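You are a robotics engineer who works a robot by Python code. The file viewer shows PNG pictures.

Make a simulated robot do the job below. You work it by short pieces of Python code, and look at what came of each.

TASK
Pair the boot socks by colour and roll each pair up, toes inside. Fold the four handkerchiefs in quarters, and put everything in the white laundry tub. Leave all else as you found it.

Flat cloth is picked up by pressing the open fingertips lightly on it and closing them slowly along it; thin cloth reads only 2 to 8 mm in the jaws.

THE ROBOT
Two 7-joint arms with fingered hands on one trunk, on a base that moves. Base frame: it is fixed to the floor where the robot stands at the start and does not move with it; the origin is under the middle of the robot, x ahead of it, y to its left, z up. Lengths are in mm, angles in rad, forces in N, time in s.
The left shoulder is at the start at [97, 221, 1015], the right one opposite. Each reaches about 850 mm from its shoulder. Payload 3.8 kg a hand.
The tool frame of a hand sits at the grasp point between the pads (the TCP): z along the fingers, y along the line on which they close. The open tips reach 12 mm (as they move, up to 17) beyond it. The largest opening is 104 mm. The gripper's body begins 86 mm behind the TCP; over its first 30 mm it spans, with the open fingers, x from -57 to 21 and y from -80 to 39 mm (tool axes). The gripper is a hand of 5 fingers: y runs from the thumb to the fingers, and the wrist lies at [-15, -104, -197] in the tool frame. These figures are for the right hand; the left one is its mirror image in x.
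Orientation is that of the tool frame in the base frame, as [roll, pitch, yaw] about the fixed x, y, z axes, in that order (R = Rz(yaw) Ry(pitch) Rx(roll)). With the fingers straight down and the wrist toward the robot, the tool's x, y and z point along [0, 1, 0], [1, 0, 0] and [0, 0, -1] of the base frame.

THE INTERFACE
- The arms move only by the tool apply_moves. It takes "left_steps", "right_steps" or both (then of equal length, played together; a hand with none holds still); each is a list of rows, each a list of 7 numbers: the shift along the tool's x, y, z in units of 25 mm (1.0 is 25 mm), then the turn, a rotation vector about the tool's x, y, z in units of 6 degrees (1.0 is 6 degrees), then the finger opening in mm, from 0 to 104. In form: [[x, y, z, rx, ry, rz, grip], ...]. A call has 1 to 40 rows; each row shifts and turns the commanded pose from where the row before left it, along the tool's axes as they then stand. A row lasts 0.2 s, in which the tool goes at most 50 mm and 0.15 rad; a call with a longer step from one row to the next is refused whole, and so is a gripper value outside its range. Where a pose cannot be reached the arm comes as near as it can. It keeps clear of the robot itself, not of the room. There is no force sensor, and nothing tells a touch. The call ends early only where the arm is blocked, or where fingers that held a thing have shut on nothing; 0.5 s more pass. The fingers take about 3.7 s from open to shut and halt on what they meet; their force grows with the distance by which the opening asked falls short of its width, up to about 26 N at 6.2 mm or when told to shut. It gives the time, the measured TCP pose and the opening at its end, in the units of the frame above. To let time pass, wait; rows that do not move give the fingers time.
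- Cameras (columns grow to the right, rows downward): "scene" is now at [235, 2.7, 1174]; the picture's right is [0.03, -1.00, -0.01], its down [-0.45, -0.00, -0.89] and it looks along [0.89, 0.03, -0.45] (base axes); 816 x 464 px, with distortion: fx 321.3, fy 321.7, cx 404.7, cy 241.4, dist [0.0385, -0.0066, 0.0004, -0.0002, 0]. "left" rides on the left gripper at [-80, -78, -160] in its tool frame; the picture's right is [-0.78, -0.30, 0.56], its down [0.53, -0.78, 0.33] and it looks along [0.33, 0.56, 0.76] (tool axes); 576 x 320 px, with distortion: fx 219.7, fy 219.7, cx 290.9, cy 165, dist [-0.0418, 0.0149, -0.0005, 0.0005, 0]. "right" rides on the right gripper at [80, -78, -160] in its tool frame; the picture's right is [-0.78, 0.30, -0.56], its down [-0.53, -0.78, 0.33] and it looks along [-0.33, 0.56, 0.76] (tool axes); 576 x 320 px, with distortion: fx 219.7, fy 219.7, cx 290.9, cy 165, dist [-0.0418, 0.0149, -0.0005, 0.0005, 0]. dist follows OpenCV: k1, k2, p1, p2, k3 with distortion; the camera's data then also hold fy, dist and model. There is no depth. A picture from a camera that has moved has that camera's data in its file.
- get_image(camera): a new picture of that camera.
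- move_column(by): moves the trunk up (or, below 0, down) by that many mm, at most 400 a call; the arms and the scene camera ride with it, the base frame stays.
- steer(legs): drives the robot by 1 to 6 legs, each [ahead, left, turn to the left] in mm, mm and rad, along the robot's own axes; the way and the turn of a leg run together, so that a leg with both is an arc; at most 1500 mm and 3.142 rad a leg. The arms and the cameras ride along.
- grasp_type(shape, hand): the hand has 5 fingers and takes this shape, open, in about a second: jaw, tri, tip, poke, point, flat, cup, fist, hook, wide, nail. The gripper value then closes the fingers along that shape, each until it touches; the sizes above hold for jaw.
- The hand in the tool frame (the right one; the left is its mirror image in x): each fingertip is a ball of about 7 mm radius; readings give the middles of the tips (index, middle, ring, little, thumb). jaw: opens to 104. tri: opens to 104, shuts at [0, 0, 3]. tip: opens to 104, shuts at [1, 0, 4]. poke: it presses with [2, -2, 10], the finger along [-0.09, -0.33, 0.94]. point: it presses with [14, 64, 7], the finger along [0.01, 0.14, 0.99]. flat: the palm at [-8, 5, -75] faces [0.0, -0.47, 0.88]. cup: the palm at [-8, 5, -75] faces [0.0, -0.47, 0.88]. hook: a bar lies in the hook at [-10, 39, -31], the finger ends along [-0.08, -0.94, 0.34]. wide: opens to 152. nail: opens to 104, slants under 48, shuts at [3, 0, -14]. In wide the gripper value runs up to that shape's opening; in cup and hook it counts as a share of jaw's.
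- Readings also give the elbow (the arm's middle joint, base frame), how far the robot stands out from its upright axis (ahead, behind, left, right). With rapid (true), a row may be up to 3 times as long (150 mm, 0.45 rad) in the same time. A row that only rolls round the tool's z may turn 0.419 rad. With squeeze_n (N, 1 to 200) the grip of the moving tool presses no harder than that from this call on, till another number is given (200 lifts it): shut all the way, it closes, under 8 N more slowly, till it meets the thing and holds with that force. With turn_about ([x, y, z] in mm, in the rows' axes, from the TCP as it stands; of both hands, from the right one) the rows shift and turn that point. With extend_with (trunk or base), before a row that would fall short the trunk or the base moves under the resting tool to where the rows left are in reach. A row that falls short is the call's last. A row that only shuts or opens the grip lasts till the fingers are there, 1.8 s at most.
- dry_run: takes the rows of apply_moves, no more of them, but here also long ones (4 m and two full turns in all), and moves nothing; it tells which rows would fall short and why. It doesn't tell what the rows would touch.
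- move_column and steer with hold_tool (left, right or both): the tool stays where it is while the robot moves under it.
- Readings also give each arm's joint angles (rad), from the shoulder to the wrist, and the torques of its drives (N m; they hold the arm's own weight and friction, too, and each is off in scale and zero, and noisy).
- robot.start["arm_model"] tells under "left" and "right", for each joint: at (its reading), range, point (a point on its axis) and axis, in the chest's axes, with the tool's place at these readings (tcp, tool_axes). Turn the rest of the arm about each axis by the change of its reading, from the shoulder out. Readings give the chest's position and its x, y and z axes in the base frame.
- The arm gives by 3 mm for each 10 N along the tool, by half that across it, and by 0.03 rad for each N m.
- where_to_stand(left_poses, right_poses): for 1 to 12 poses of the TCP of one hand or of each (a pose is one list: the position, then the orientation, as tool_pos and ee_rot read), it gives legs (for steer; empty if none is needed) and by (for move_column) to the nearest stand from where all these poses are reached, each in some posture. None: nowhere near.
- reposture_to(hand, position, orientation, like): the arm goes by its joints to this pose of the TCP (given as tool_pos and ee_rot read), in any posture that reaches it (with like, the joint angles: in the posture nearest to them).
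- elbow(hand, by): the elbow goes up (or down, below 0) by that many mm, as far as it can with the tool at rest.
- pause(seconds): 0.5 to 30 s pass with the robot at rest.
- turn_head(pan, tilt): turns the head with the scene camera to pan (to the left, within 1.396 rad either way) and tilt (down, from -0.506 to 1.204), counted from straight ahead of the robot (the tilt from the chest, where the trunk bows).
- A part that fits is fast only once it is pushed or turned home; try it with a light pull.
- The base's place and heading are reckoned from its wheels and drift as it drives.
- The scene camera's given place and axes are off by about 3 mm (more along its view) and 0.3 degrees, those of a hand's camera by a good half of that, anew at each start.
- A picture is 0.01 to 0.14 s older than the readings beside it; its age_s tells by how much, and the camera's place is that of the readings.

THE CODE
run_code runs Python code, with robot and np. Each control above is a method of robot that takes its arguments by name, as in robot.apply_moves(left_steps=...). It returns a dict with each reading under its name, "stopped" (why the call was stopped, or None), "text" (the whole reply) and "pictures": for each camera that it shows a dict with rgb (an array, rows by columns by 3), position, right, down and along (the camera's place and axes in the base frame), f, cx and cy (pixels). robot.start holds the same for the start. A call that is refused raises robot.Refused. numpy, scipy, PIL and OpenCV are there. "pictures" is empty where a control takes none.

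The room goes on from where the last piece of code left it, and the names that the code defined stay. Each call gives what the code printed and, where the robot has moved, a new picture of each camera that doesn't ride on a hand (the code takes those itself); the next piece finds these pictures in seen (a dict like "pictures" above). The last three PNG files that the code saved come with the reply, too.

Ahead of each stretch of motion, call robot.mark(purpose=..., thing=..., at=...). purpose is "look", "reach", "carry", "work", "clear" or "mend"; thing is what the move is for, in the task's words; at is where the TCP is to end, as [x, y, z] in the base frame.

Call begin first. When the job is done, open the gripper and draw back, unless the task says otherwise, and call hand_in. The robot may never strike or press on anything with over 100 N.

Request:
begin()

```text
The code runs in /workdir/runs/start0.
time: 0.0
left_tool_pos: [446.3, 180.9, 1042.4]
left_ee_rot: [3.14, 0.005, 1.578]
left_opening: 103.7
left_shape: jaw
left_fingertips: [[-6.1, 57.6, 3.7], [10.8, 59.7, 3.6], [27.7, 59.2, 0.3], [43.1, 57.2, -18.9], [0.2, -58.6, 1.5]]
left_joint angles: [2.379, 1.114, -1.307, 2.211, 1.593, -1.712, 1.1]
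left_joint torques: [9.49, -2.2, 5.87, -3.98, -0.62, 0.33, -0.05]
left_elbow: [228.9, 469.9, 1095.9]
right_tool_pos: [434.2, -246.8, 1036.3]
right_ee_rot: [-3.136, -0.002, 1.566]
right_opening: 103.7
right_shape: jaw
right_fingertips: [[6.8, 58.2, 3.2], [-11.8, 58.9, 4.3], [-27.8, 58.9, 0.0], [-42.9, 56.5, -18.4], [-0.1, -58.7, 1.2]]
right_joint angles: [0.553, 2.065, 0.401, 2.246, 1.908, -1.264, 0.824]
right_joint torques: [5.08, 6.77, 5.88, -4.53, -0.55, 0.57, 0.02]
right_elbow: [87.1, -473.0, 1166.0]
trunk travel left (down, up): [-111.0, 345.0]
robot x, y, heading: [-0.1, 1.0, -0.0]
stands out: [520.0, 320.0, 540.0, 550.0]
chest position: [58.8, -0.1, 1027.0]
chest axes: [[0.9521, 0.0, -0.3057], [0.0, 1.0, 0.0], [0.3057, 0.0, 0.9521]]
head pan, tilt: [0.03, 0.154]
at 0 s; pictures: scene
```

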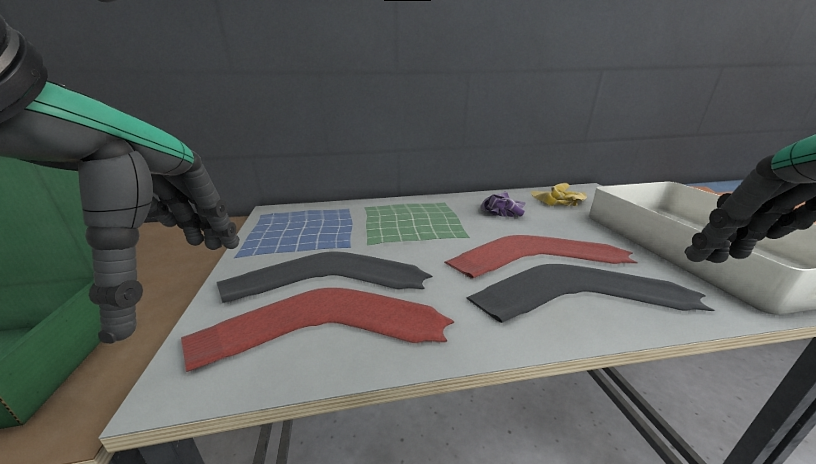

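```python
import numpy as np, cv2
from PIL import Image
s=robot.start
print(s.keys())
for k,v in s.items():
    if k not in('pictures',): print(k, v)
p=s['pictures']['scene']
print({k:v for k,v in p.items() if k!='rgb'})
def save(p,name,sc=2,crop=None):
    im=p['rgb']
    if crop: im=im[crop[1]:crop[3],crop[0]:crop[2]]
    im=cv2.resize(im,None,fx=sc,fy=sc,interpolation=cv2.INTER_CUBIC)
    Image.fromarray(im).save(name)
save(p,'scene.png')
l=robot.get_image(camera='left'); r=robot.get_image(camera='right')
print(l.keys())
save(l['pictures']['left'],'l.png'); save(r['pictures']['right'],'r.png')
```

```text
dict_keys(['stopped', 'text', 'time', 'left_tool_pos', 'left_ee_rot', 'left_opening', 'left_shape', 'left_fingertips', 'left_joint angles', 'left_joint torques', 'left_elbow', 'right_tool_pos', 'right_ee_rot', 'right_opening', 'right_shape', 'right_fingertips', 'right_joint angles', 'right_joint torques', 'right_elbow', 'trunk travel left (down, up)', 'robot x, y, heading', 'stands out', 'chest position', 'chest axes', 'head pan, tilt', 'pictures', 'arm_model'])
stopped None
text time: 0.0
left_tool_pos: [446.3, 180.9, 1042.4]
left_ee_rot: [3.14, 0.005, 1.578]
left_opening: 103.7
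left_shape: jaw
left_fingertips: [[-6.1, 57.6, 3.7], [10.8, 59.7, 3.6], [27.7, 59.2, 0.3], [43.1, 57.2, -18.9], [0.2, -58.6, 1.5]]
left_joint angles: [2.379, 1.114, -1.307, 2.211, 1.593, -1.712, 1.1]
left_joint torques: [9.49, -2.2, 5.87, -3.98, -0.62, 0.33, -0.05]
left_elbow: [228.9, 469.9, 1095.9]
right_tool_pos: [434.2, -246.8, 1036.3]
right_ee_rot: [-3.136, -0.002, 1.566]
right_opening: 103.7
right_shape: jaw
right_fingertips: [[6.8, 58.2, 3.2], [-11.8, 58.9, 4.3], [-27.8, 58.9, 0.0], [-42.9, 56.5, -18.4], [-0.1, -58.7, 1.2]]
right_joint angles: [0.553, 2.065, 0.401, 2.246, 1.908, -1.264, 0.824]
right_joint torques: [5.08, 6.77, 5.88, -4.53, -0.55, 0.57, 0.02]
right_elbow: [87.1, -473.0, 1166.0]
trunk travel left (down, up): [-111.0, 345.0]
robot x, y, heading: [-0.1, 1.0, -0.0]
stands out: [520.0, 320.0, 540.0, 550.0]
chest position: [58.8, -0.1, 1027.0]
chest axes: [[0.9521, 0.0, -0.3057], [0.0, 1.0, 0.0], [0.3057, 0.0, 0.9521]]
head pan, tilt: [0.03, 0.154]
time 0.0
left_tool_pos [446.3, 180.9, 1042.4]
left_ee_rot [3.14, 0.005, 1.578]
left_opening 103.7
left_shape jaw
left_fingertips [[-6.1, 57.6, 3.7], [10.8, 59.7, 3.6], [27.7, 59.2, 0.3], [43.1, 57.2, -18.9], [0.2, -58.6, 1.5]]
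left_joint angles [2.379, 1.114, -1.307, 2.211, 1.593, -1.712, 1.1]
left_joint torques [9.49, -2.2, 5.87, -3.98, -0.62, 0.33, -0.05]
left_elbow [228.9, 469.9, 1095.9]
right_tool_pos [434.2, -246.8, 1036.3]
right_ee_rot [-3.136, -0.002, 1.566]
right_opening 103.7
right_shape jaw
right_fingertips [[6.8, 58.2, 3.2], [-11.8, 58.9, 4.3], [-27.8, 58.9, 0.0], [-42.9, 56.5, -18.4], [-0.1, -58.7, 1.2]]
right_joint angles [0.553, 2.065, 0.401, 2.246, 1.908, -1.264, 0.824]
right_joint torques [5.08, 6.77, 5.88, -4.53, -0.55, 0.57, 0.02]
right_elbow [87.1, -473.0, 1166.0]
trunk travel left (down, up) [-111.0, 345.0]
robot x, y, heading [-0.1, 1.0, -0.0]
stands out [520.0, 320.0, 540.0, 550.0]
chest position [58.8, -0.1, 1027.0]
chest axes [[0.9521, 0.0, -0.3057], [0.0, 1.0, 0.0], [0.3057, 0.0, 0.9521]]
head pan, tilt [0.03, 0.154]
arm_model {'left': {'at': [2.37888, 1.11317, -1.30795, 2.21063, 1.59383, -1.71304, 1.09921], 'range': [[-1.15192, 2.96706], [-0.40143, 2.56563], [-2.56563, 2.56563], [0.03491, 2.51327], [-2.86234, 2.86234], [-2.00713, 2.00713], [-3.00197, 3.00197]], 'point': [[39.7, 152.1, 0.2], [39.7, 221.1, 0.2], [66.4, 299.7, 28.2], [140.9, 470.5, 117.3], [170.8, 392.1, 187.0], [203.6, 196.3, 288.6], [248.6, 196.3, 257.0]], 'axis': [[0.0, -1.0, 0.0], [-0.7232, 0.0, 0.6907], [-0.3051, -0.8971, -0.3195], [0.8593, -0.1148, -0.4984], [-0.1471, 0.8778, -0.4558], [-0.5094, -0.4622, -0.7258], [-0.8185, -0.0002, 0.5746]], 'slides': [False, False, False, False, False, False, False], 'tcp': [363.8, 181.0, 133.2], 'tool_axes': [[-0.0053, 1.0, -0.0073], [0.9514, 0.0073, 0.3078], [0.3079, -0.0053, -0.9514]]}, 'right': {'at': [0.55292, 2.0649, 0.40177, 2.24624, 1.90747, -1.26275, 0.82362], 'range': [[-1.15192, 2.96706], [-0.40143, 2.56563], [-2.56563, 2.56563], [0.03491, 2.51327], [-2.86234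, 2.86234], [-2.00713, 2.00713], [-3.00197, 3.00197]], 'point': [[39.7, -152.1, 0.2], [39.7, -221.1, 0.2], [17.8, -298.2, 35.5], [-15.3, -472.7, 141.0], [55.8, -416.6, 201.8], [195.4, -261.6, 280.7], [240.2, -261.7, 248.8]], 'axis': [[0.0, -1.0, 0.0], [-0.8509, 0.0, -0.5254], [-0.2492, -0.8804, 0.4035], [-0.7584, 0.4365, 0.484], [0.6258, 0.6952, 0.3536], [0.4225, -0.6833, 0.5955], [0.8145, -0.0021, -0.5802]], 'slides': [False, False, False, False, False, False, False], 'tcp': [354.5, -246.9, 124.1], 'tool_axes': [[0.0046, 1.0, 0.0029], [0.9535, -0.0053, 0.3013], [0.3013, 0.0014, -0.9535]]}}
{'position': array([ 235. ,    2.7, 1174. ]), 'right': array([ 0.0282, -0.9996, -0.009 ]), 'down': array([-0.4476, -0.0045, -0.8942]), 'along': array([ 0.8938,  0.0293, -0.4475]), 'f': 321.3, 'cx': 404.7, 'cy': 241.4, 'fy': 321.7, 'dist': array([ 0.0385, -0.0066,  0.0004, -0.0002,  0.    ]), 'model': 'radial', 'age_s': 0.104}
dict_keys(['stopped', 'text', 'taken', 'pictures'])
at 0 s; pictures: scene.png, l.png, r.png
```

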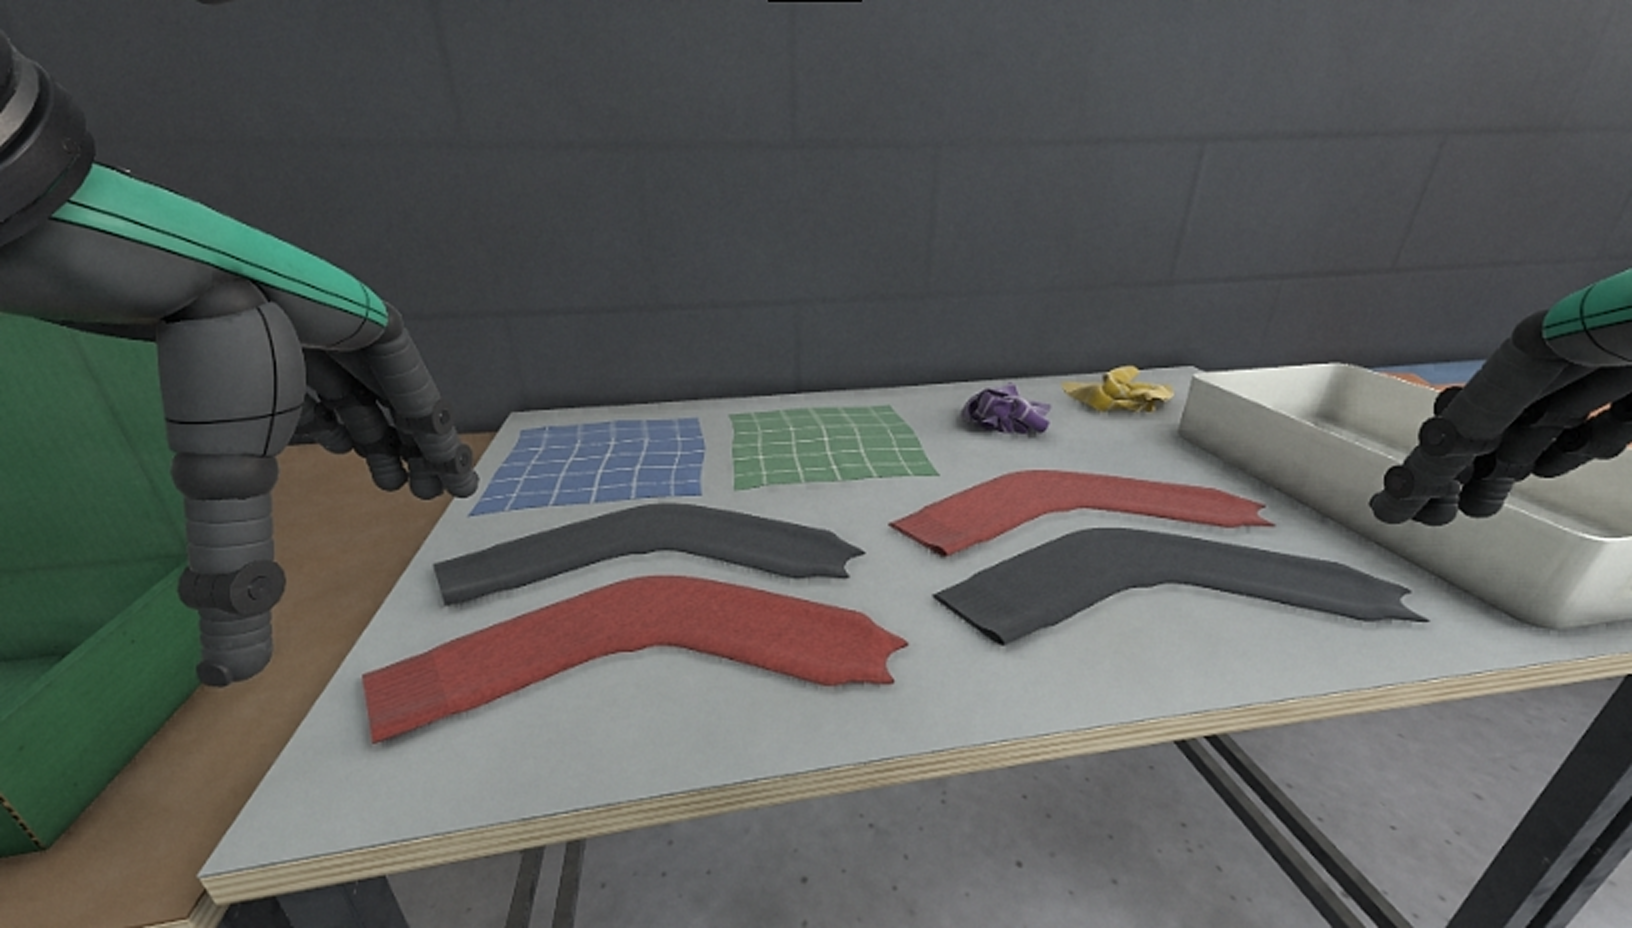

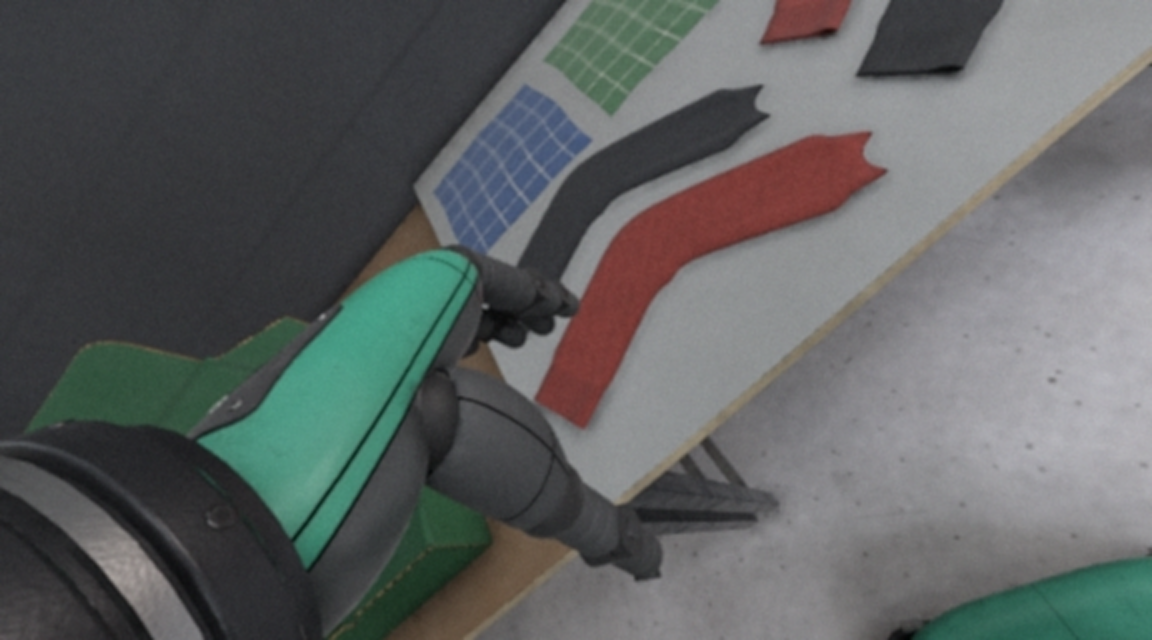

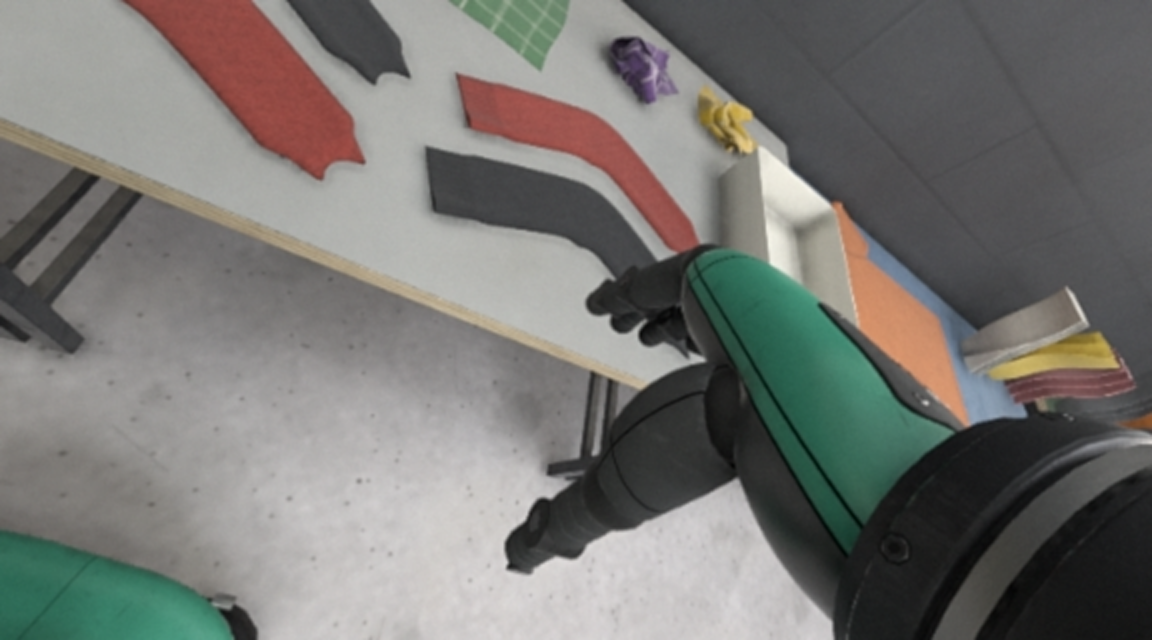

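```python
from scipy.spatial.transform import Rotation as Rot
def ray(p,u,v):
    K=np.array([[p['f'],0,p['cx']],[0,p.get('fy',p['f']),p['cy']],[0,0,1]])
    xy=cv2.undistortPoints(np.array([[[u,v]]],float),K,np.array(p['dist'],float))[0,0]
    d=xy[0]*np.array(p['right'])+xy[1]*np.array(p['down'])+np.array(p['along'])
    return np.array(p['position'],float),d/np.linalg.norm(d)
def tri(obs):
    A=np.zeros((3,3));b=np.zeros(3);rs=[]
    for p,u,v in obs:
        o,d=ray(p,u,v);M=np.eye(3)-np.outer(d,d);A+=M;b+=M@o;rs.append((o,M))
    X=np.linalg.solve(A,b)
    return X,[round(float(np.linalg.norm(M@(X-o))),1) for o,M in rs]
def onz(p,u,v,z):
    o,d=ray(p,u,v);return o+d*(z-o[2])/d[2]
def proj(p,X):
    X=np.asarray(X,float).reshape(-1,3)-np.array(p['position'])
    c=np.stack([X@p['right'],X@p['down'],X@p['along']],1)
    x=c[:,0]/c[:,2];y=c[:,1]/c[:,2];k1,k2,p1,p2,k3=p['dist'];r2=x*x+y*y
    f=1+k1*r2+k2*r2**2+k3*r2**3
    xd=x*f+2*p1*x*y+p2*(r2+2*x*x);yd=y*f+p1*(r2+2*y*y)+2*p2*x*y
    uv=np.stack([p['f']*xd+p['cx'],p.get('fy',p['f'])*yd+p['cy']],1)
    uv[(c[:,2]<=0)|(r2>3.5)]=-1e4
    return uv
S0=p;L0=l['pictures']['left'];R0=r['pictures']['right']
h=lambda P,u,v:(P,(u+.5)/2-.5,(v+.5)/2-.5)
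for n,o in dict(
 toeA=[h(S0,908,643),h(L0,871,132),h(R0,365,161)],
 toeB=[h(S0,893,682),h(L0,886,171),h(R0,322,179)],
 cuffA=[h(S0,363,675),h(L0,537,399)],cuffB=[h(S0,372,742),h(L0,585,428)],
 g2A=[h(S0,933,596),h(L0,857,76),h(R0,426,147)],g2B=[h(S0,1005,645),h(L0,963,70),h(R0,433,212)],
 r2A=[h(S0,889,524),h(L0,761,43),h(R0,457,73)],r2B=[h(S0,948,556),h(L0,836,34),h(R0,469,128)],
 gr1=[h(S0,940,475),h(R0,541,70)],gr2=[h(S0,734,490),h(L0,612,115)],
 bl=[h(S0,703,494),h(L0,592,140)], bl2=[h(S0,698,418),h(L0,527,84)],
 tabFL=[h(S0,198,877),h(L0,618,502)],tabBL=[h(S0,512,412),h(L0,414,187)],
 tubBL=[h(S0,1196,373),h(R0,758,148)],tubBR=[h(S0,1340,363),h(R0,832,204)]).items():
    X,e=tri(o);print(n,X.round(1),e)
```

```text
toeA [643.8 -62.6 827.9] [1.8, 1.2, 1.1]
toeB [602.4 -47.6 825.7] [2.0, 1.5, 0.8]
cuffA [589.9 339.9 839.3] [1.0, 1.0]
cuffB [533.  296.7 836.6] [1.6, 1.6]
g2A [707.9 -92.4 826.2] [1.8, 1.7, 0.6]
g2B [ 638.8 -137.3  831.9] [1.6, 1.9, 0.4]
r2A [833.  -63.7 826.9] [1.8, 1.9, 1.2]
r2B [ 769.8 -113.2  827.8] [0.9, 1.1, 1.0]
gr1 [ 953.4 -134.6  826.2] [0.4, 0.4]
gr2 [911.3 114.  827.3] [1.5, 1.5]
bl [909.5 153.  820.7] [1.0, 1.0]
bl2 [1138.6  200.3  829.7] [0.9, 0.9]
tabFL [433.5 279.5 876.4] [18.3, 18.3]
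tabBL [1153.   489.6  832. ] [3.5, 3.5]
tubBL [1041.8 -459.9  924.9] [2.9, 2.9]
tubBR [1070.5 -644.3  932.8] [2.8, 2.8]
at 0 s; pictures: none, as the robot has not moved
```

```python
ZT=826.
from PIL import ImageDraw
def topmap(p,name,z=None,xr=(380,1250),yr=(-800,560),sc=1.2,grid=50,marks=[],ret=False):
    z=ZT if z is None else z
    xs=np.arange(xr[1],xr[0],-1/sc);ys=np.arange(yr[1],yr[0],-1/sc)
    Y,X=np.meshgrid(ys,xs)
    uv=proj(p,np.stack([X.ravel(),Y.ravel(),np.full(X.size,z)],1)).astype(np.float32)
    im=cv2.remap(p['rgb'],uv[:,0].reshape(X.shape),uv[:,1].reshape(X.shape),cv2.INTER_CUBIC)
    if ret: return im,xs,ys
    I=Image.fromarray(im);d=ImageDraw.Draw(I,'RGBA')
    for x in range(int(np.ceil(xr[0]/grid)*grid),int(xr[1]),grid):
        v=(xr[1]-x)*sc;d.line([(0,v),(I.width,v)],fill=(255,255,0,70));d.text((2,v),str(x),fill=(255,255,0,255))
    for y in range(int(np.ceil(yr[0]/grid)*grid),int(yr[1]),grid):
        u=(yr[1]-y)*sc;d.line([(u,0),(u,I.height)],fill=(255,255,0,70));d.text((u+2,2),str(y),fill=(255,255,0,255))
    for m in marks:
        u=(yr[1]-m[1])*sc;v=(xr[1]-m[0])*sc;d.ellipse([u-3,v-3,u+3,v+3],fill=(0,255,255,255))
    I.save(name)
topmap(S0,'map.png')
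topmap(L0,'mapl.png');topmap(R0,'mapr.png')
```

```text
at 0 s; pictures: map.png, mapl.png, mapr.png
```

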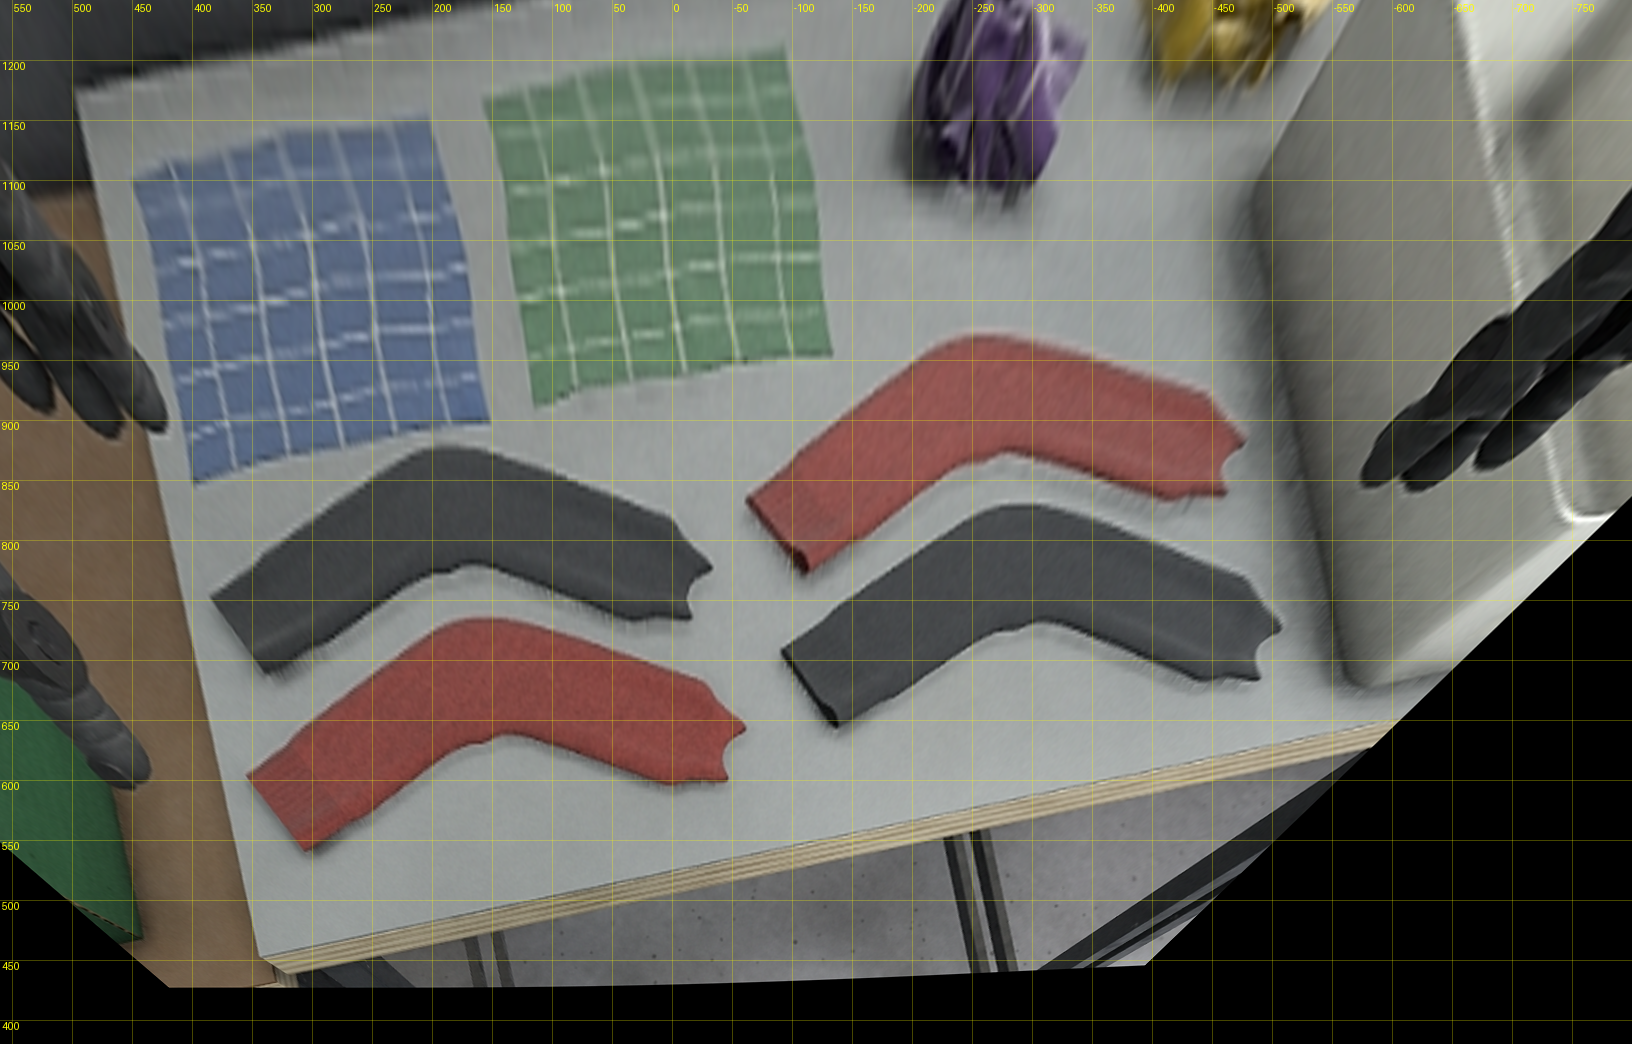

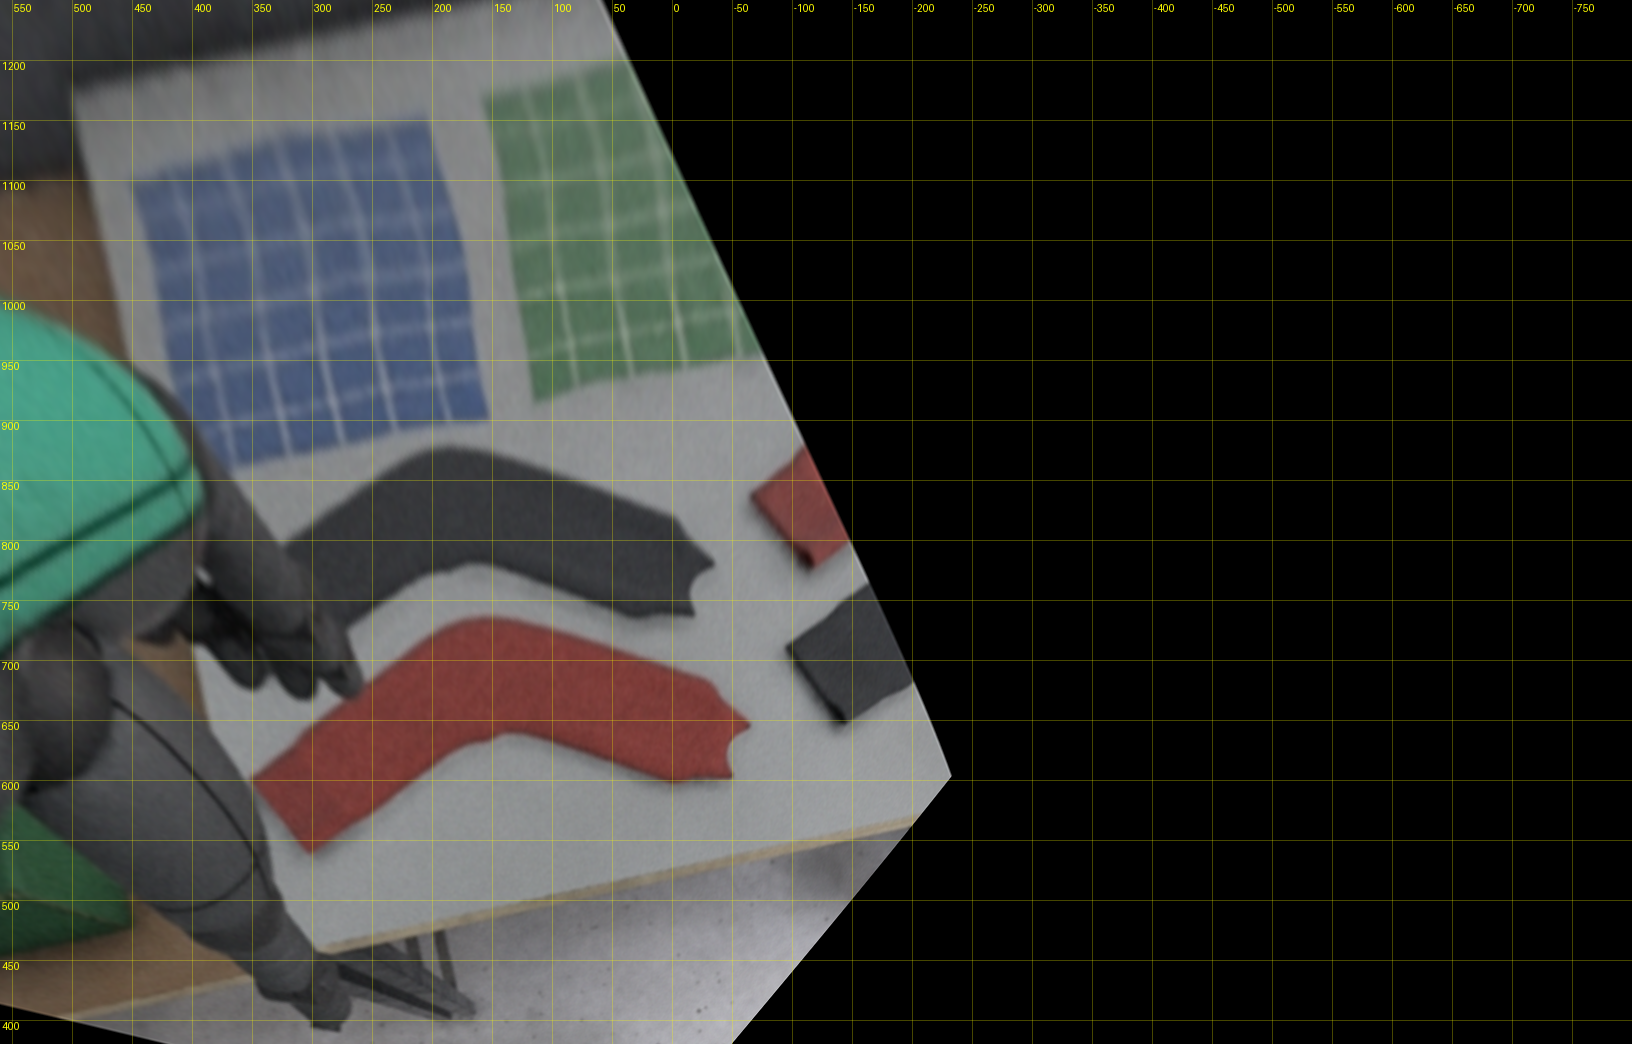

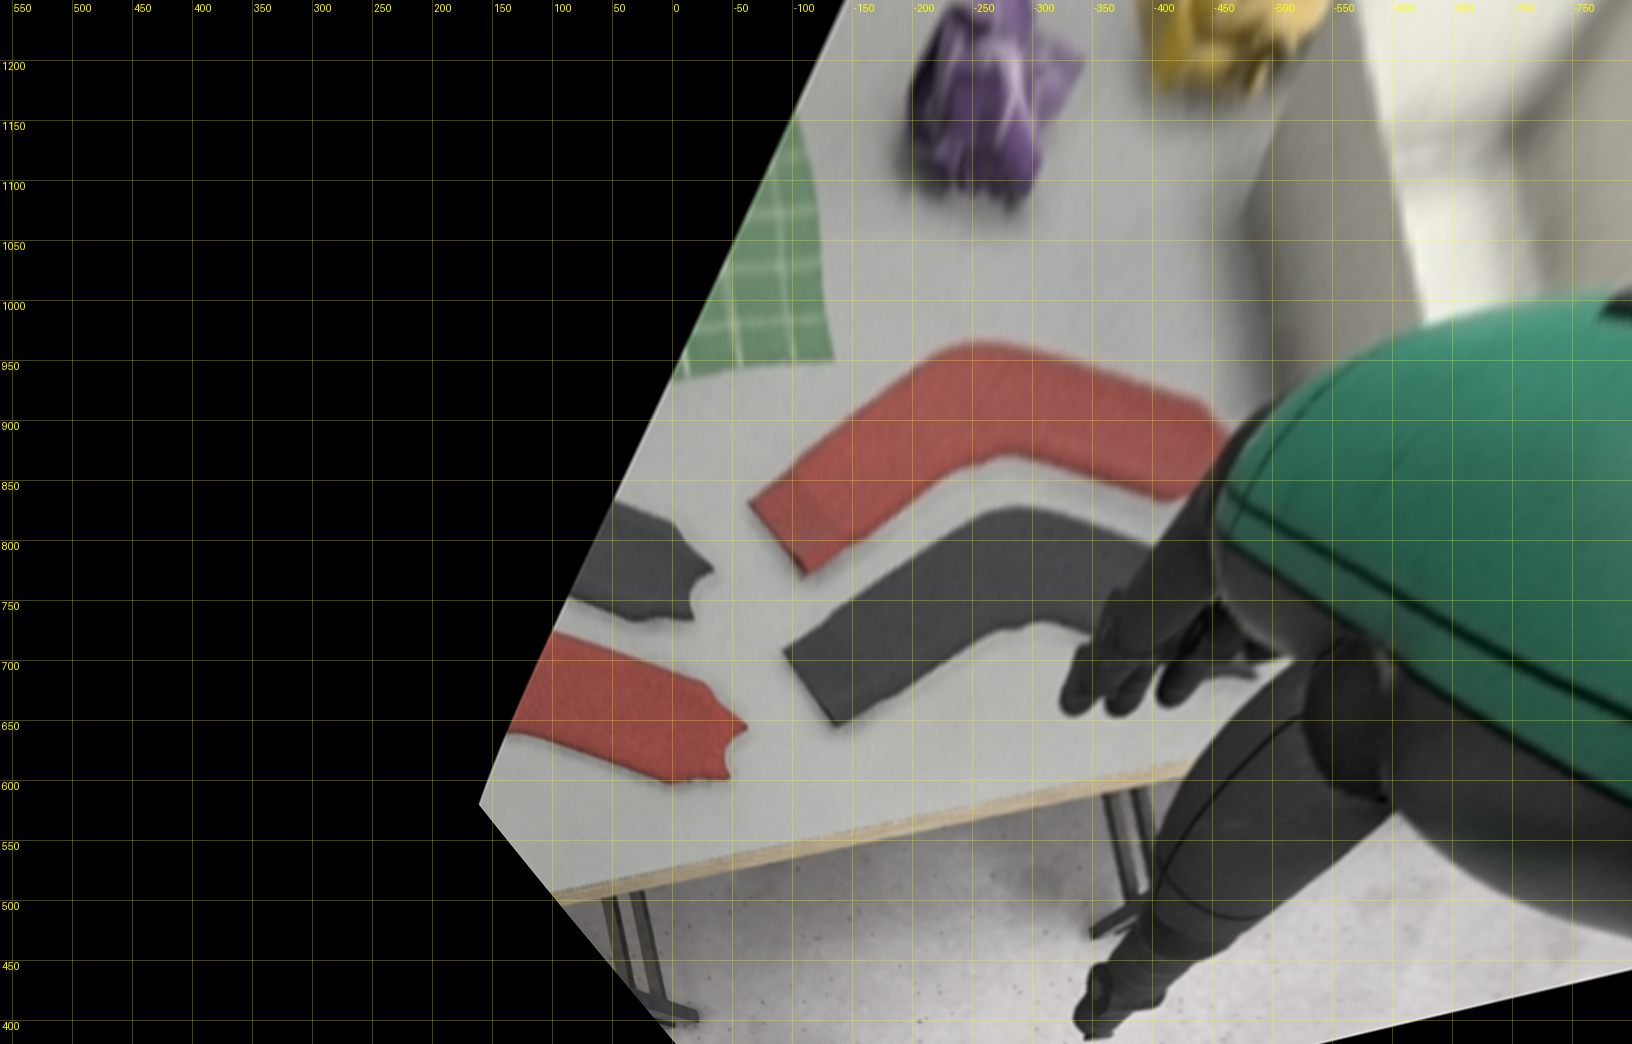

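```python
TH=np.arctan2(650-453,345+590);print(TH)
def Rz(a):return Rot.from_euler('z',a).as_matrix()
RT=Rz(TH)
toT=lambda X:np.asarray(X,float)@RT
toB=lambda X:np.asarray(X,float)@RT.T
X,e=tri([h(L0,775,508),h(R0,76,350)]);print('left foot',toT(X).round(),e)
for z in (0,40,100):
    print(z,'Lfoot',toT(onz(*h(L0,775,508),z)).round(),toT(onz(*h(R0,76,350),z)).round(),'Rfoot',toT(onz(*h(R0,550,472),z)).round())
    print('  bars',[toT(onz(*h(S0,u,v),z)).round()[:2] for u,v in[(530,850),(520,925),(575,845),(565,925),(1180,742),(1340,925),(1215,738),(1400,925)]])
for n,u,v in [('tubFLrim',1590,540),('tubBL',1196,373),('tubBR',1340,363)]:
    print(n,toT(onz(*h(S0,u,v),928)).round())
for n,u,v in [('tubFLbot',1540,622),('tubBLbot',1180,435),('tabFL',198,877),('tabBL',512,412),('tabBR',1192,366)]:
    print(n,toT(onz(*h(S0,u,v),ZT)).round())
print([m for m in dir(robot) if not m.startswith('_')])
def pose(U,V,z,yaw=0,):
    return list(toB([U,V,z]))+[np.pi,0,np.pi/2+TH+yaw]
print(robot.where_to_stand(left_poses=[pose(770,180,840),pose(640,-270,840),pose(630,180,840),pose(770,-270,840)],right_poses=[pose(750,-600,840),pose(600,-150,840),pose(740,-150,840),pose(600,-600,840)])['text'])
print(robot.where_to_stand(right_poses=[pose(1110,-690,850)])['text'])
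print(robot.where_to_stand(left_poses=[pose(1160,200,840),pose(920,200,840)],right_poses=[pose(1160,-30,840),pose(920,-30,840)])['text'])
```

```text
0.20765792535041064
left foot [549. 214. -52.] [7.6, 7.6]
0 Lfoot [535. 208.   0.] [546. 193.   0.] Rfoot [ 548. -892.    0.]
  bars [array([1115.,  345.]), array([979., 334.]), array([1108.,  263.]), array([963., 258.]), array([ 1113., -1034.]), array([  731., -1034.]), array([ 1110., -1117.]), array([  715., -1132.])]
40 Lfoot [530. 202.  40.] [538. 179.  40.] Rfoot [ 540. -870.   40.]
  bars [array([1085.,  332.]), array([953., 321.]), array([1079.,  252.]), array([938., 248.]), array([ 1083., -1000.]), array([  714., -1001.]), array([ 1080., -1081.]), array([  699., -1095.])]
100 Lfoot [522. 193. 100.] [527. 157. 100.] Rfoot [ 528. -837.  100.]
  bars [array([1040.,  312.]), array([915., 301.]), array([1034.,  237.]), array([901., 232.]), array([1038., -950.]), array([ 689., -950.]), array([ 1035., -1026.]), array([  674., -1040.])]
tubFLrim [ 524. -644.  928.]
tubBL [ 923. -661.  928.]
tubBR [ 921. -862.  928.]
tubFLbot [ 552. -704.  826.]
tubBLbot [ 962. -697.  826.]
tabFL [513. 242. 826.]
tabBL [1250.  244.  826.]
tabBR [1250. -939.  826.]
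['Refused', 'start']
legs: [[225.0, -150.0, 0.0]]
by: 0.0
legs: [[450.0, -375.0, 0.0], [0.0, 0.0, 1.047]]
by: 100.0
legs: None
by: None
at 0 s; pictures: scene
```

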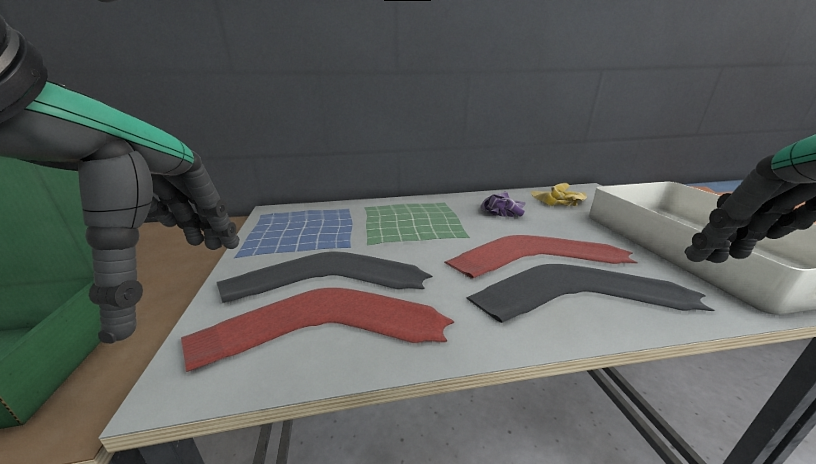

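```python
from scipy.optimize import least_squares
AM=s['arm_model']
def fk_chest(hand,q,full=False):
    m=AM[hand];R=np.eye(3);t=np.zeros(3);pts=[]
    for i in range(7):
        a=np.array(m['axis'][i]);a/=np.linalg.norm(a);pt=np.array(m['point'][i])
        pts.append(R@pt+t)
        Ri=Rot.from_rotvec(a*(q[i]-m['at'][i])).as_matrix()
        t=R@(pt-Ri@pt)+t;R=R@Ri
    P=R@np.array(m['tcp'])+t;Rt=R@np.array(m['tool_axes']).T
    return (P,Rt,np.array(pts)) if full else (P,Rt)
def chest_of(d):return np.array(d['chest position']),np.array(d['chest axes']).T
def fk(hand,q,ch):
    P,R,pts=fk_chest(hand,q,True);return ch[1]@P+ch[0],ch[1]@R,pts@ch[1].T+ch[0]
for hd in('left','right'):
    P,R,pts=fk(hd,s[hd+'_joint angles'],chest_of(s));print(P.round(1),Rot.from_matrix(R).as_euler('xyz').round(3),pts.round())
def ik(hand,P,R,ch,q0,w=0.02):
    rg=np.array(AM[hand]['range']);q0=np.clip(q0,rg[:,0]+.021,rg[:,1]-.021)
    def f(q):
        p,r,_=fk(hand,q,ch);return np.r_[(p-P)/100,Rot.from_matrix(r@R.T).as_rotvec()*2,w*(q-q0)]
    o=least_squares(f,q0,bounds=(rg[:,0]+.02,rg[:,1]-.02),xtol=1e-4,ftol=1e-5,max_nfev=40)
    e=f(o.x);return o.x,np.linalg.norm(e[:3])*100,np.degrees(np.linalg.norm(e[3:6])/2)
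R0t=np.array([[0,1,0],[1,0,0],[0,0,-1.]]).T
def ori(yaw=0,lean=0,side=0):
    """table frame. yaw(deg): direction thumb->fingers, from +U to the left. lean>0: tool z swings toward +y (hand leans back on thumb side). side: about tool y"""
    return Rz(np.radians(yaw))@R0t@Rot.from_euler('x',-np.radians(lean)).as_matrix()@Rot.from_euler('y',np.radians(side)).as_matrix()
print(ori(0,30,0).round(2),ori(0,0,20).round(2))
def chest_at(U,V,d=s):
    c,A=chest_of(d);return c+np.array([U,V,0]),A
ch=chest_at(230,-215)
for hd,pts in dict(left=[(770,180),(640,-270),(630,180),(770,-270),(920,200),(920,-75)],right=[(750,-600),(600,-150),(740,-150),(600,-600),(920,-40),(920,-330),(1060,-480),(1110,-690)]).items():
    for U,V in pts:
        out=[]
        for yaw in(-60,-30,0,30,60):
            q,e,a=ik(hd,np.array([U,V,840.]),ori(yaw),ch,np.array(s[hd+'_joint angles']));out.append((round(e),round(a)))
        print(hd,U,V,out)
for U in (950,1000,1050,1100):
    print(U,robot.where_to_stand(left_poses=[pose(U,-50,840)],right_poses=[pose(U,-450,840)])['text'])
```

```text
[ 446.1  180.9 1043.1] [3.137 0.007 1.579] [[  97.  152. 1015.]
 [  97.  221. 1015.]
 [ 131.  300. 1034.]
 [ 229.  471. 1096.]
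 [ 278.  392. 1153.]
 [ 341.  196. 1240.]
 [ 374.  196. 1196.]]
[ 434.1 -247.3 1036.5] [-3.135e+00 -1.000e-03  1.564e+00] [[  97. -152. 1015.]
 [  97. -221. 1015.]
 [  87. -298. 1055.]
 [  87. -473. 1166.]
 [ 174. -417. 1202.]
 [ 331. -262. 1234.]
 [ 364. -262. 1190.]]
[[ 0.    0.87  0.5 ]
 [ 1.    0.    0.  ]
 [ 0.    0.5  -0.87]] [[ 0.    1.    0.  ]
 [ 0.94  0.    0.34]
 [ 0.34  0.   -0.94]]
left 770 180 [(0, 0), (0, 0), (0, 0), (0, 0), (0, 0)]
left 640 -270 [(0, 0), (0, 0), (0, 0), (0, 0), (0, 0)]
left 630 180 [(0, 0), (0, 0), (0, 0), (4, 1), (0, 0)]
left 770 -270 [(0, 0), (0, 0), (0, 0), (0, 0), (0, 0)]
left 920 200 [(2, 1), (0, 0), (0, 0), (0, 0), (0, 0)]
left 920 -75 [(0, 0), (0, 0), (0, 0), (0, 0), (0, 0)]
right 750 -600 [(0, 0), (0, 0), (0, 0), (0, 0), (0, 0)]
right 600 -150 [(82, 26), (64, 20), (41, 13), (18, 5), (0, 0)]
right 740 -150 [(84, 27), (63, 20), (40, 12), (20, 5), (10, 3)]
right 600 -600 [(14, 5), (18, 6), (4, 1), (0, 0), (0, 0)]
right 920 -40 [(177, 45), (161, 37), (146, 29), (136, 24), (135, 23)]
right 920 -330 [(44, 14), (20, 6), (0, 0), (0, 0), (1, 0)]
right 1060 -480 [(58, 17), (38, 10), (28, 7), (35, 9), (53, 15)]
right 1110 -690 [(73, 18), (62, 14), (64, 15), (79, 20), (96, 28)]
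950 legs: [[375.0, -150.0, 0.0]]
by: 0.0
1000 legs: [[375.0, -75.0, 0.0], [0.0, 0.0, 0.262]]
by: 0.0
1050 legs: [[375.0, -75.0, 0.0], [0.0, 0.0, 0.262]]
by: 0.0
1100 legs: [[375.0, -75.0, 0.0], [0.0, 0.0, 0.262]]
by: 0.0
at 0 s; pictures: scene
```

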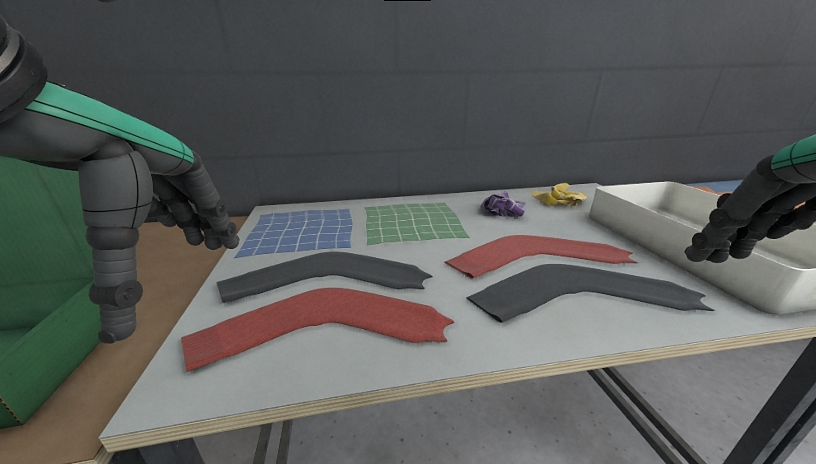

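```python
ST=dict(s)
def upd(d):
    global ST
    ST.update({k:v for k,v in d.items() if k not in('pictures','text')})
    if d.get('stopped'):print('STOPPED',d['stopped'])
    return d
def drive_to(U,V,**kw):
    x,y,hd=ST['robot x, y, heading'];t=toB([U,V,0]);dth=TH-hd
    d=Rz(-hd-dth/2)@(t-np.array([x,y,0]))
    if abs(dth)<0.006:dth=0.
    return upd(robot.steer(legs=[[float(d[0]),float(d[1]),float(dth)]],**kw))
robot.mark(purpose='reach',thing='boot socks',at=[float(v) for v in toB([600,-215,1150])])
d=upd(robot.move_column(by=120));print(d['text'])
d=drive_to(180,-215);print(d['text'])
bow=np.arcsin(ST['chest axes'][2][0])
robot.mark(purpose='look',thing='boot socks',at=ST['right_tool_pos'])
d=upd(robot.turn_head(pan=0,tilt=float(0.85-bow)));print(d['head pan, tilt'])
```

```text
time: 2.0
left_tool_pos: [446.7, 181.2, 1161.1]
left_ee_rot: [-3.138, 0.009, 1.576]
left_opening: 103.7
left_shape: jaw
left_fingertips: [[-6.1, 57.6, 3.7], [10.8, 59.7, 3.6], [27.7, 59.2, 0.3], [43.1, 57.2, -18.9], [0.2, -58.6, 1.5]]
left_joint angles: [1.651, 0.927, -0.824, 2.107, 1.297, -1.894, 0.991]
left_joint torques: [12.37, 0.59, 6.25, -1.85, -0.44, 0.31, -0.1]
left_elbow: [242.0, 442.0, 1162.1]
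right_tool_pos: [435.3, -247.0, 1155.7]
right_ee_rot: [-3.133, 0.0, 1.564]
right_opening: 103.7
right_shape: jaw
right_fingertips: [[6.8, 58.2, 3.2], [-11.8, 58.9, 4.3], [-27.8, 58.9, 0.0], [-42.9, 56.5, -18.4], [-0.1, -58.7, 1.2]]
right_joint angles: [0.157, 2.138, 0.461, 2.145, 1.85, -1.147, 0.817]
right_joint torques: [6.68, 7.25, 6.77, -4.49, -0.42, 0.51, -0.03]
right_elbow: [70.9, -460.0, 1320.8]
trunk travel left (down, up): [-231.0, 225.0]
robot x, y, heading: [-0.1, 1.0, -0.0]
stands out: [520.0, 320.0, 520.0, 540.0]
chest position: [9.8, 0.0, 1158.0]
chest axes: [[0.9908, 0.0001, -0.1352], [-0.0001, 1.0, 0.0], [0.1352, 0.0, 0.9908]]
head pan, tilt: [0.03, 0.154]
time: 4.6
left_tool_pos: [622.5, 90.4, 1162.0]
left_ee_rot: [-3.14, 0.007, 1.778]
left_opening: 103.7
left_shape: jaw
left_fingertips: [[-6.1, 57.6, 3.7], [10.8, 59.7, 3.6], [27.7, 59.2, 0.3], [43.1, 57.2, -18.9], [0.2, -58.6, 1.5]]
left_joint angles: [1.655, 0.927, -0.824, 2.107, 1.297, -1.895, 0.991]
left_joint torques: [12.62, 0.56, 6.15, -2.01, -0.53, 0.3, -0.06]
left_elbow: [369.0, 304.9, 1163.0]
right_tool_pos: [697.7, -331.3, 1155.7]
right_ee_rot: [-3.133, 0.0, 1.768]
right_opening: 103.7
right_shape: jaw
right_fingertips: [[6.8, 58.2, 3.2], [-11.8, 58.9, 4.3], [-27.8, 58.9, 0.0], [-42.9, 56.5, -18.4], [-0.1, -58.7, 1.2]]
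right_joint angles: [0.159, 2.138, 0.461, 2.145, 1.85, -1.147, 0.817]
right_joint torques: [7.14, 6.49, 6.76, -4.57, -0.42, 0.52, -0.04]
right_elbow: [384.0, -613.1, 1321.0]
trunk travel left (down, up): [-231.0, 226.0]
robot x, y, heading: [222.8, -176.5, 0.2]
stands out: [520.0, 340.0, 520.0, 540.0]
chest position: [231.3, -175.0, 1158.0]
chest axes: [[0.9705, 0.1997, -0.1354], [-0.2015, 0.9795, 0.0007], [0.1327, 0.0265, 0.9908]]
head pan, tilt: [0.03, 0.154]
[0.0, 0.717]
at 6 s; pictures: scene
```

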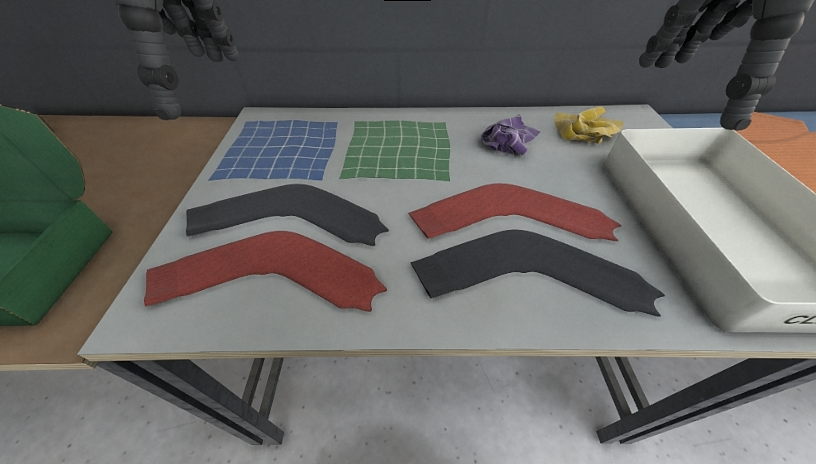

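```python
def camT(p):
    q=dict(p)
    for k in('position','right','down','along'):q[k]=toT(p[k])
    return q
def snap(cam='scene'):
    return camT(robot.get_image(camera=cam)['pictures'][cam])
def avgsnap(cam='scene',n=4):
    ps=[snap(cam) for _ in range(n)];q=dict(ps[0]);q['rgb']=np.mean([a['rgb'] for a in ps],0).round().astype(np.uint8);return q
S1=avgsnap();print({k:v for k,v in S1.items() if k!='rgb'})
save(S1,'scene.png')
topmap(S1,'map.png',xr=(480,1280),yr=(-980,300),sc=1.3)
Rr=avgsnap('right');Ll=avgsnap('left')
Image.fromarray(np.vstack([cv2.resize(a['rgb'],None,fx=2,fy=2,interpolation=cv2.INTER_CUBIC) for a in(Ll,Rr)])).save('hands.png')
```

```text
{'position': array([ 321.42340092, -218.6651489 , 1283.9       ]), 'right': array([-5.18320692e-03, -1.00001525e+00,  1.00000000e-04]), 'down': array([-0.75308615,  0.00384541, -0.658     ]), 'along': array([ 0.65792998, -0.00341801, -0.7531    ]), 'f': 321.3, 'cx': 404.7, 'cy': 241.4, 'fy': 321.7, 'dist': array([ 0.0385, -0.0066,  0.0004, -0.0002,  0.    ]), 'model': 'radial', 'age_s': 0.116}
at 6 s; pictures: scene.png, map.png, hands.png
```

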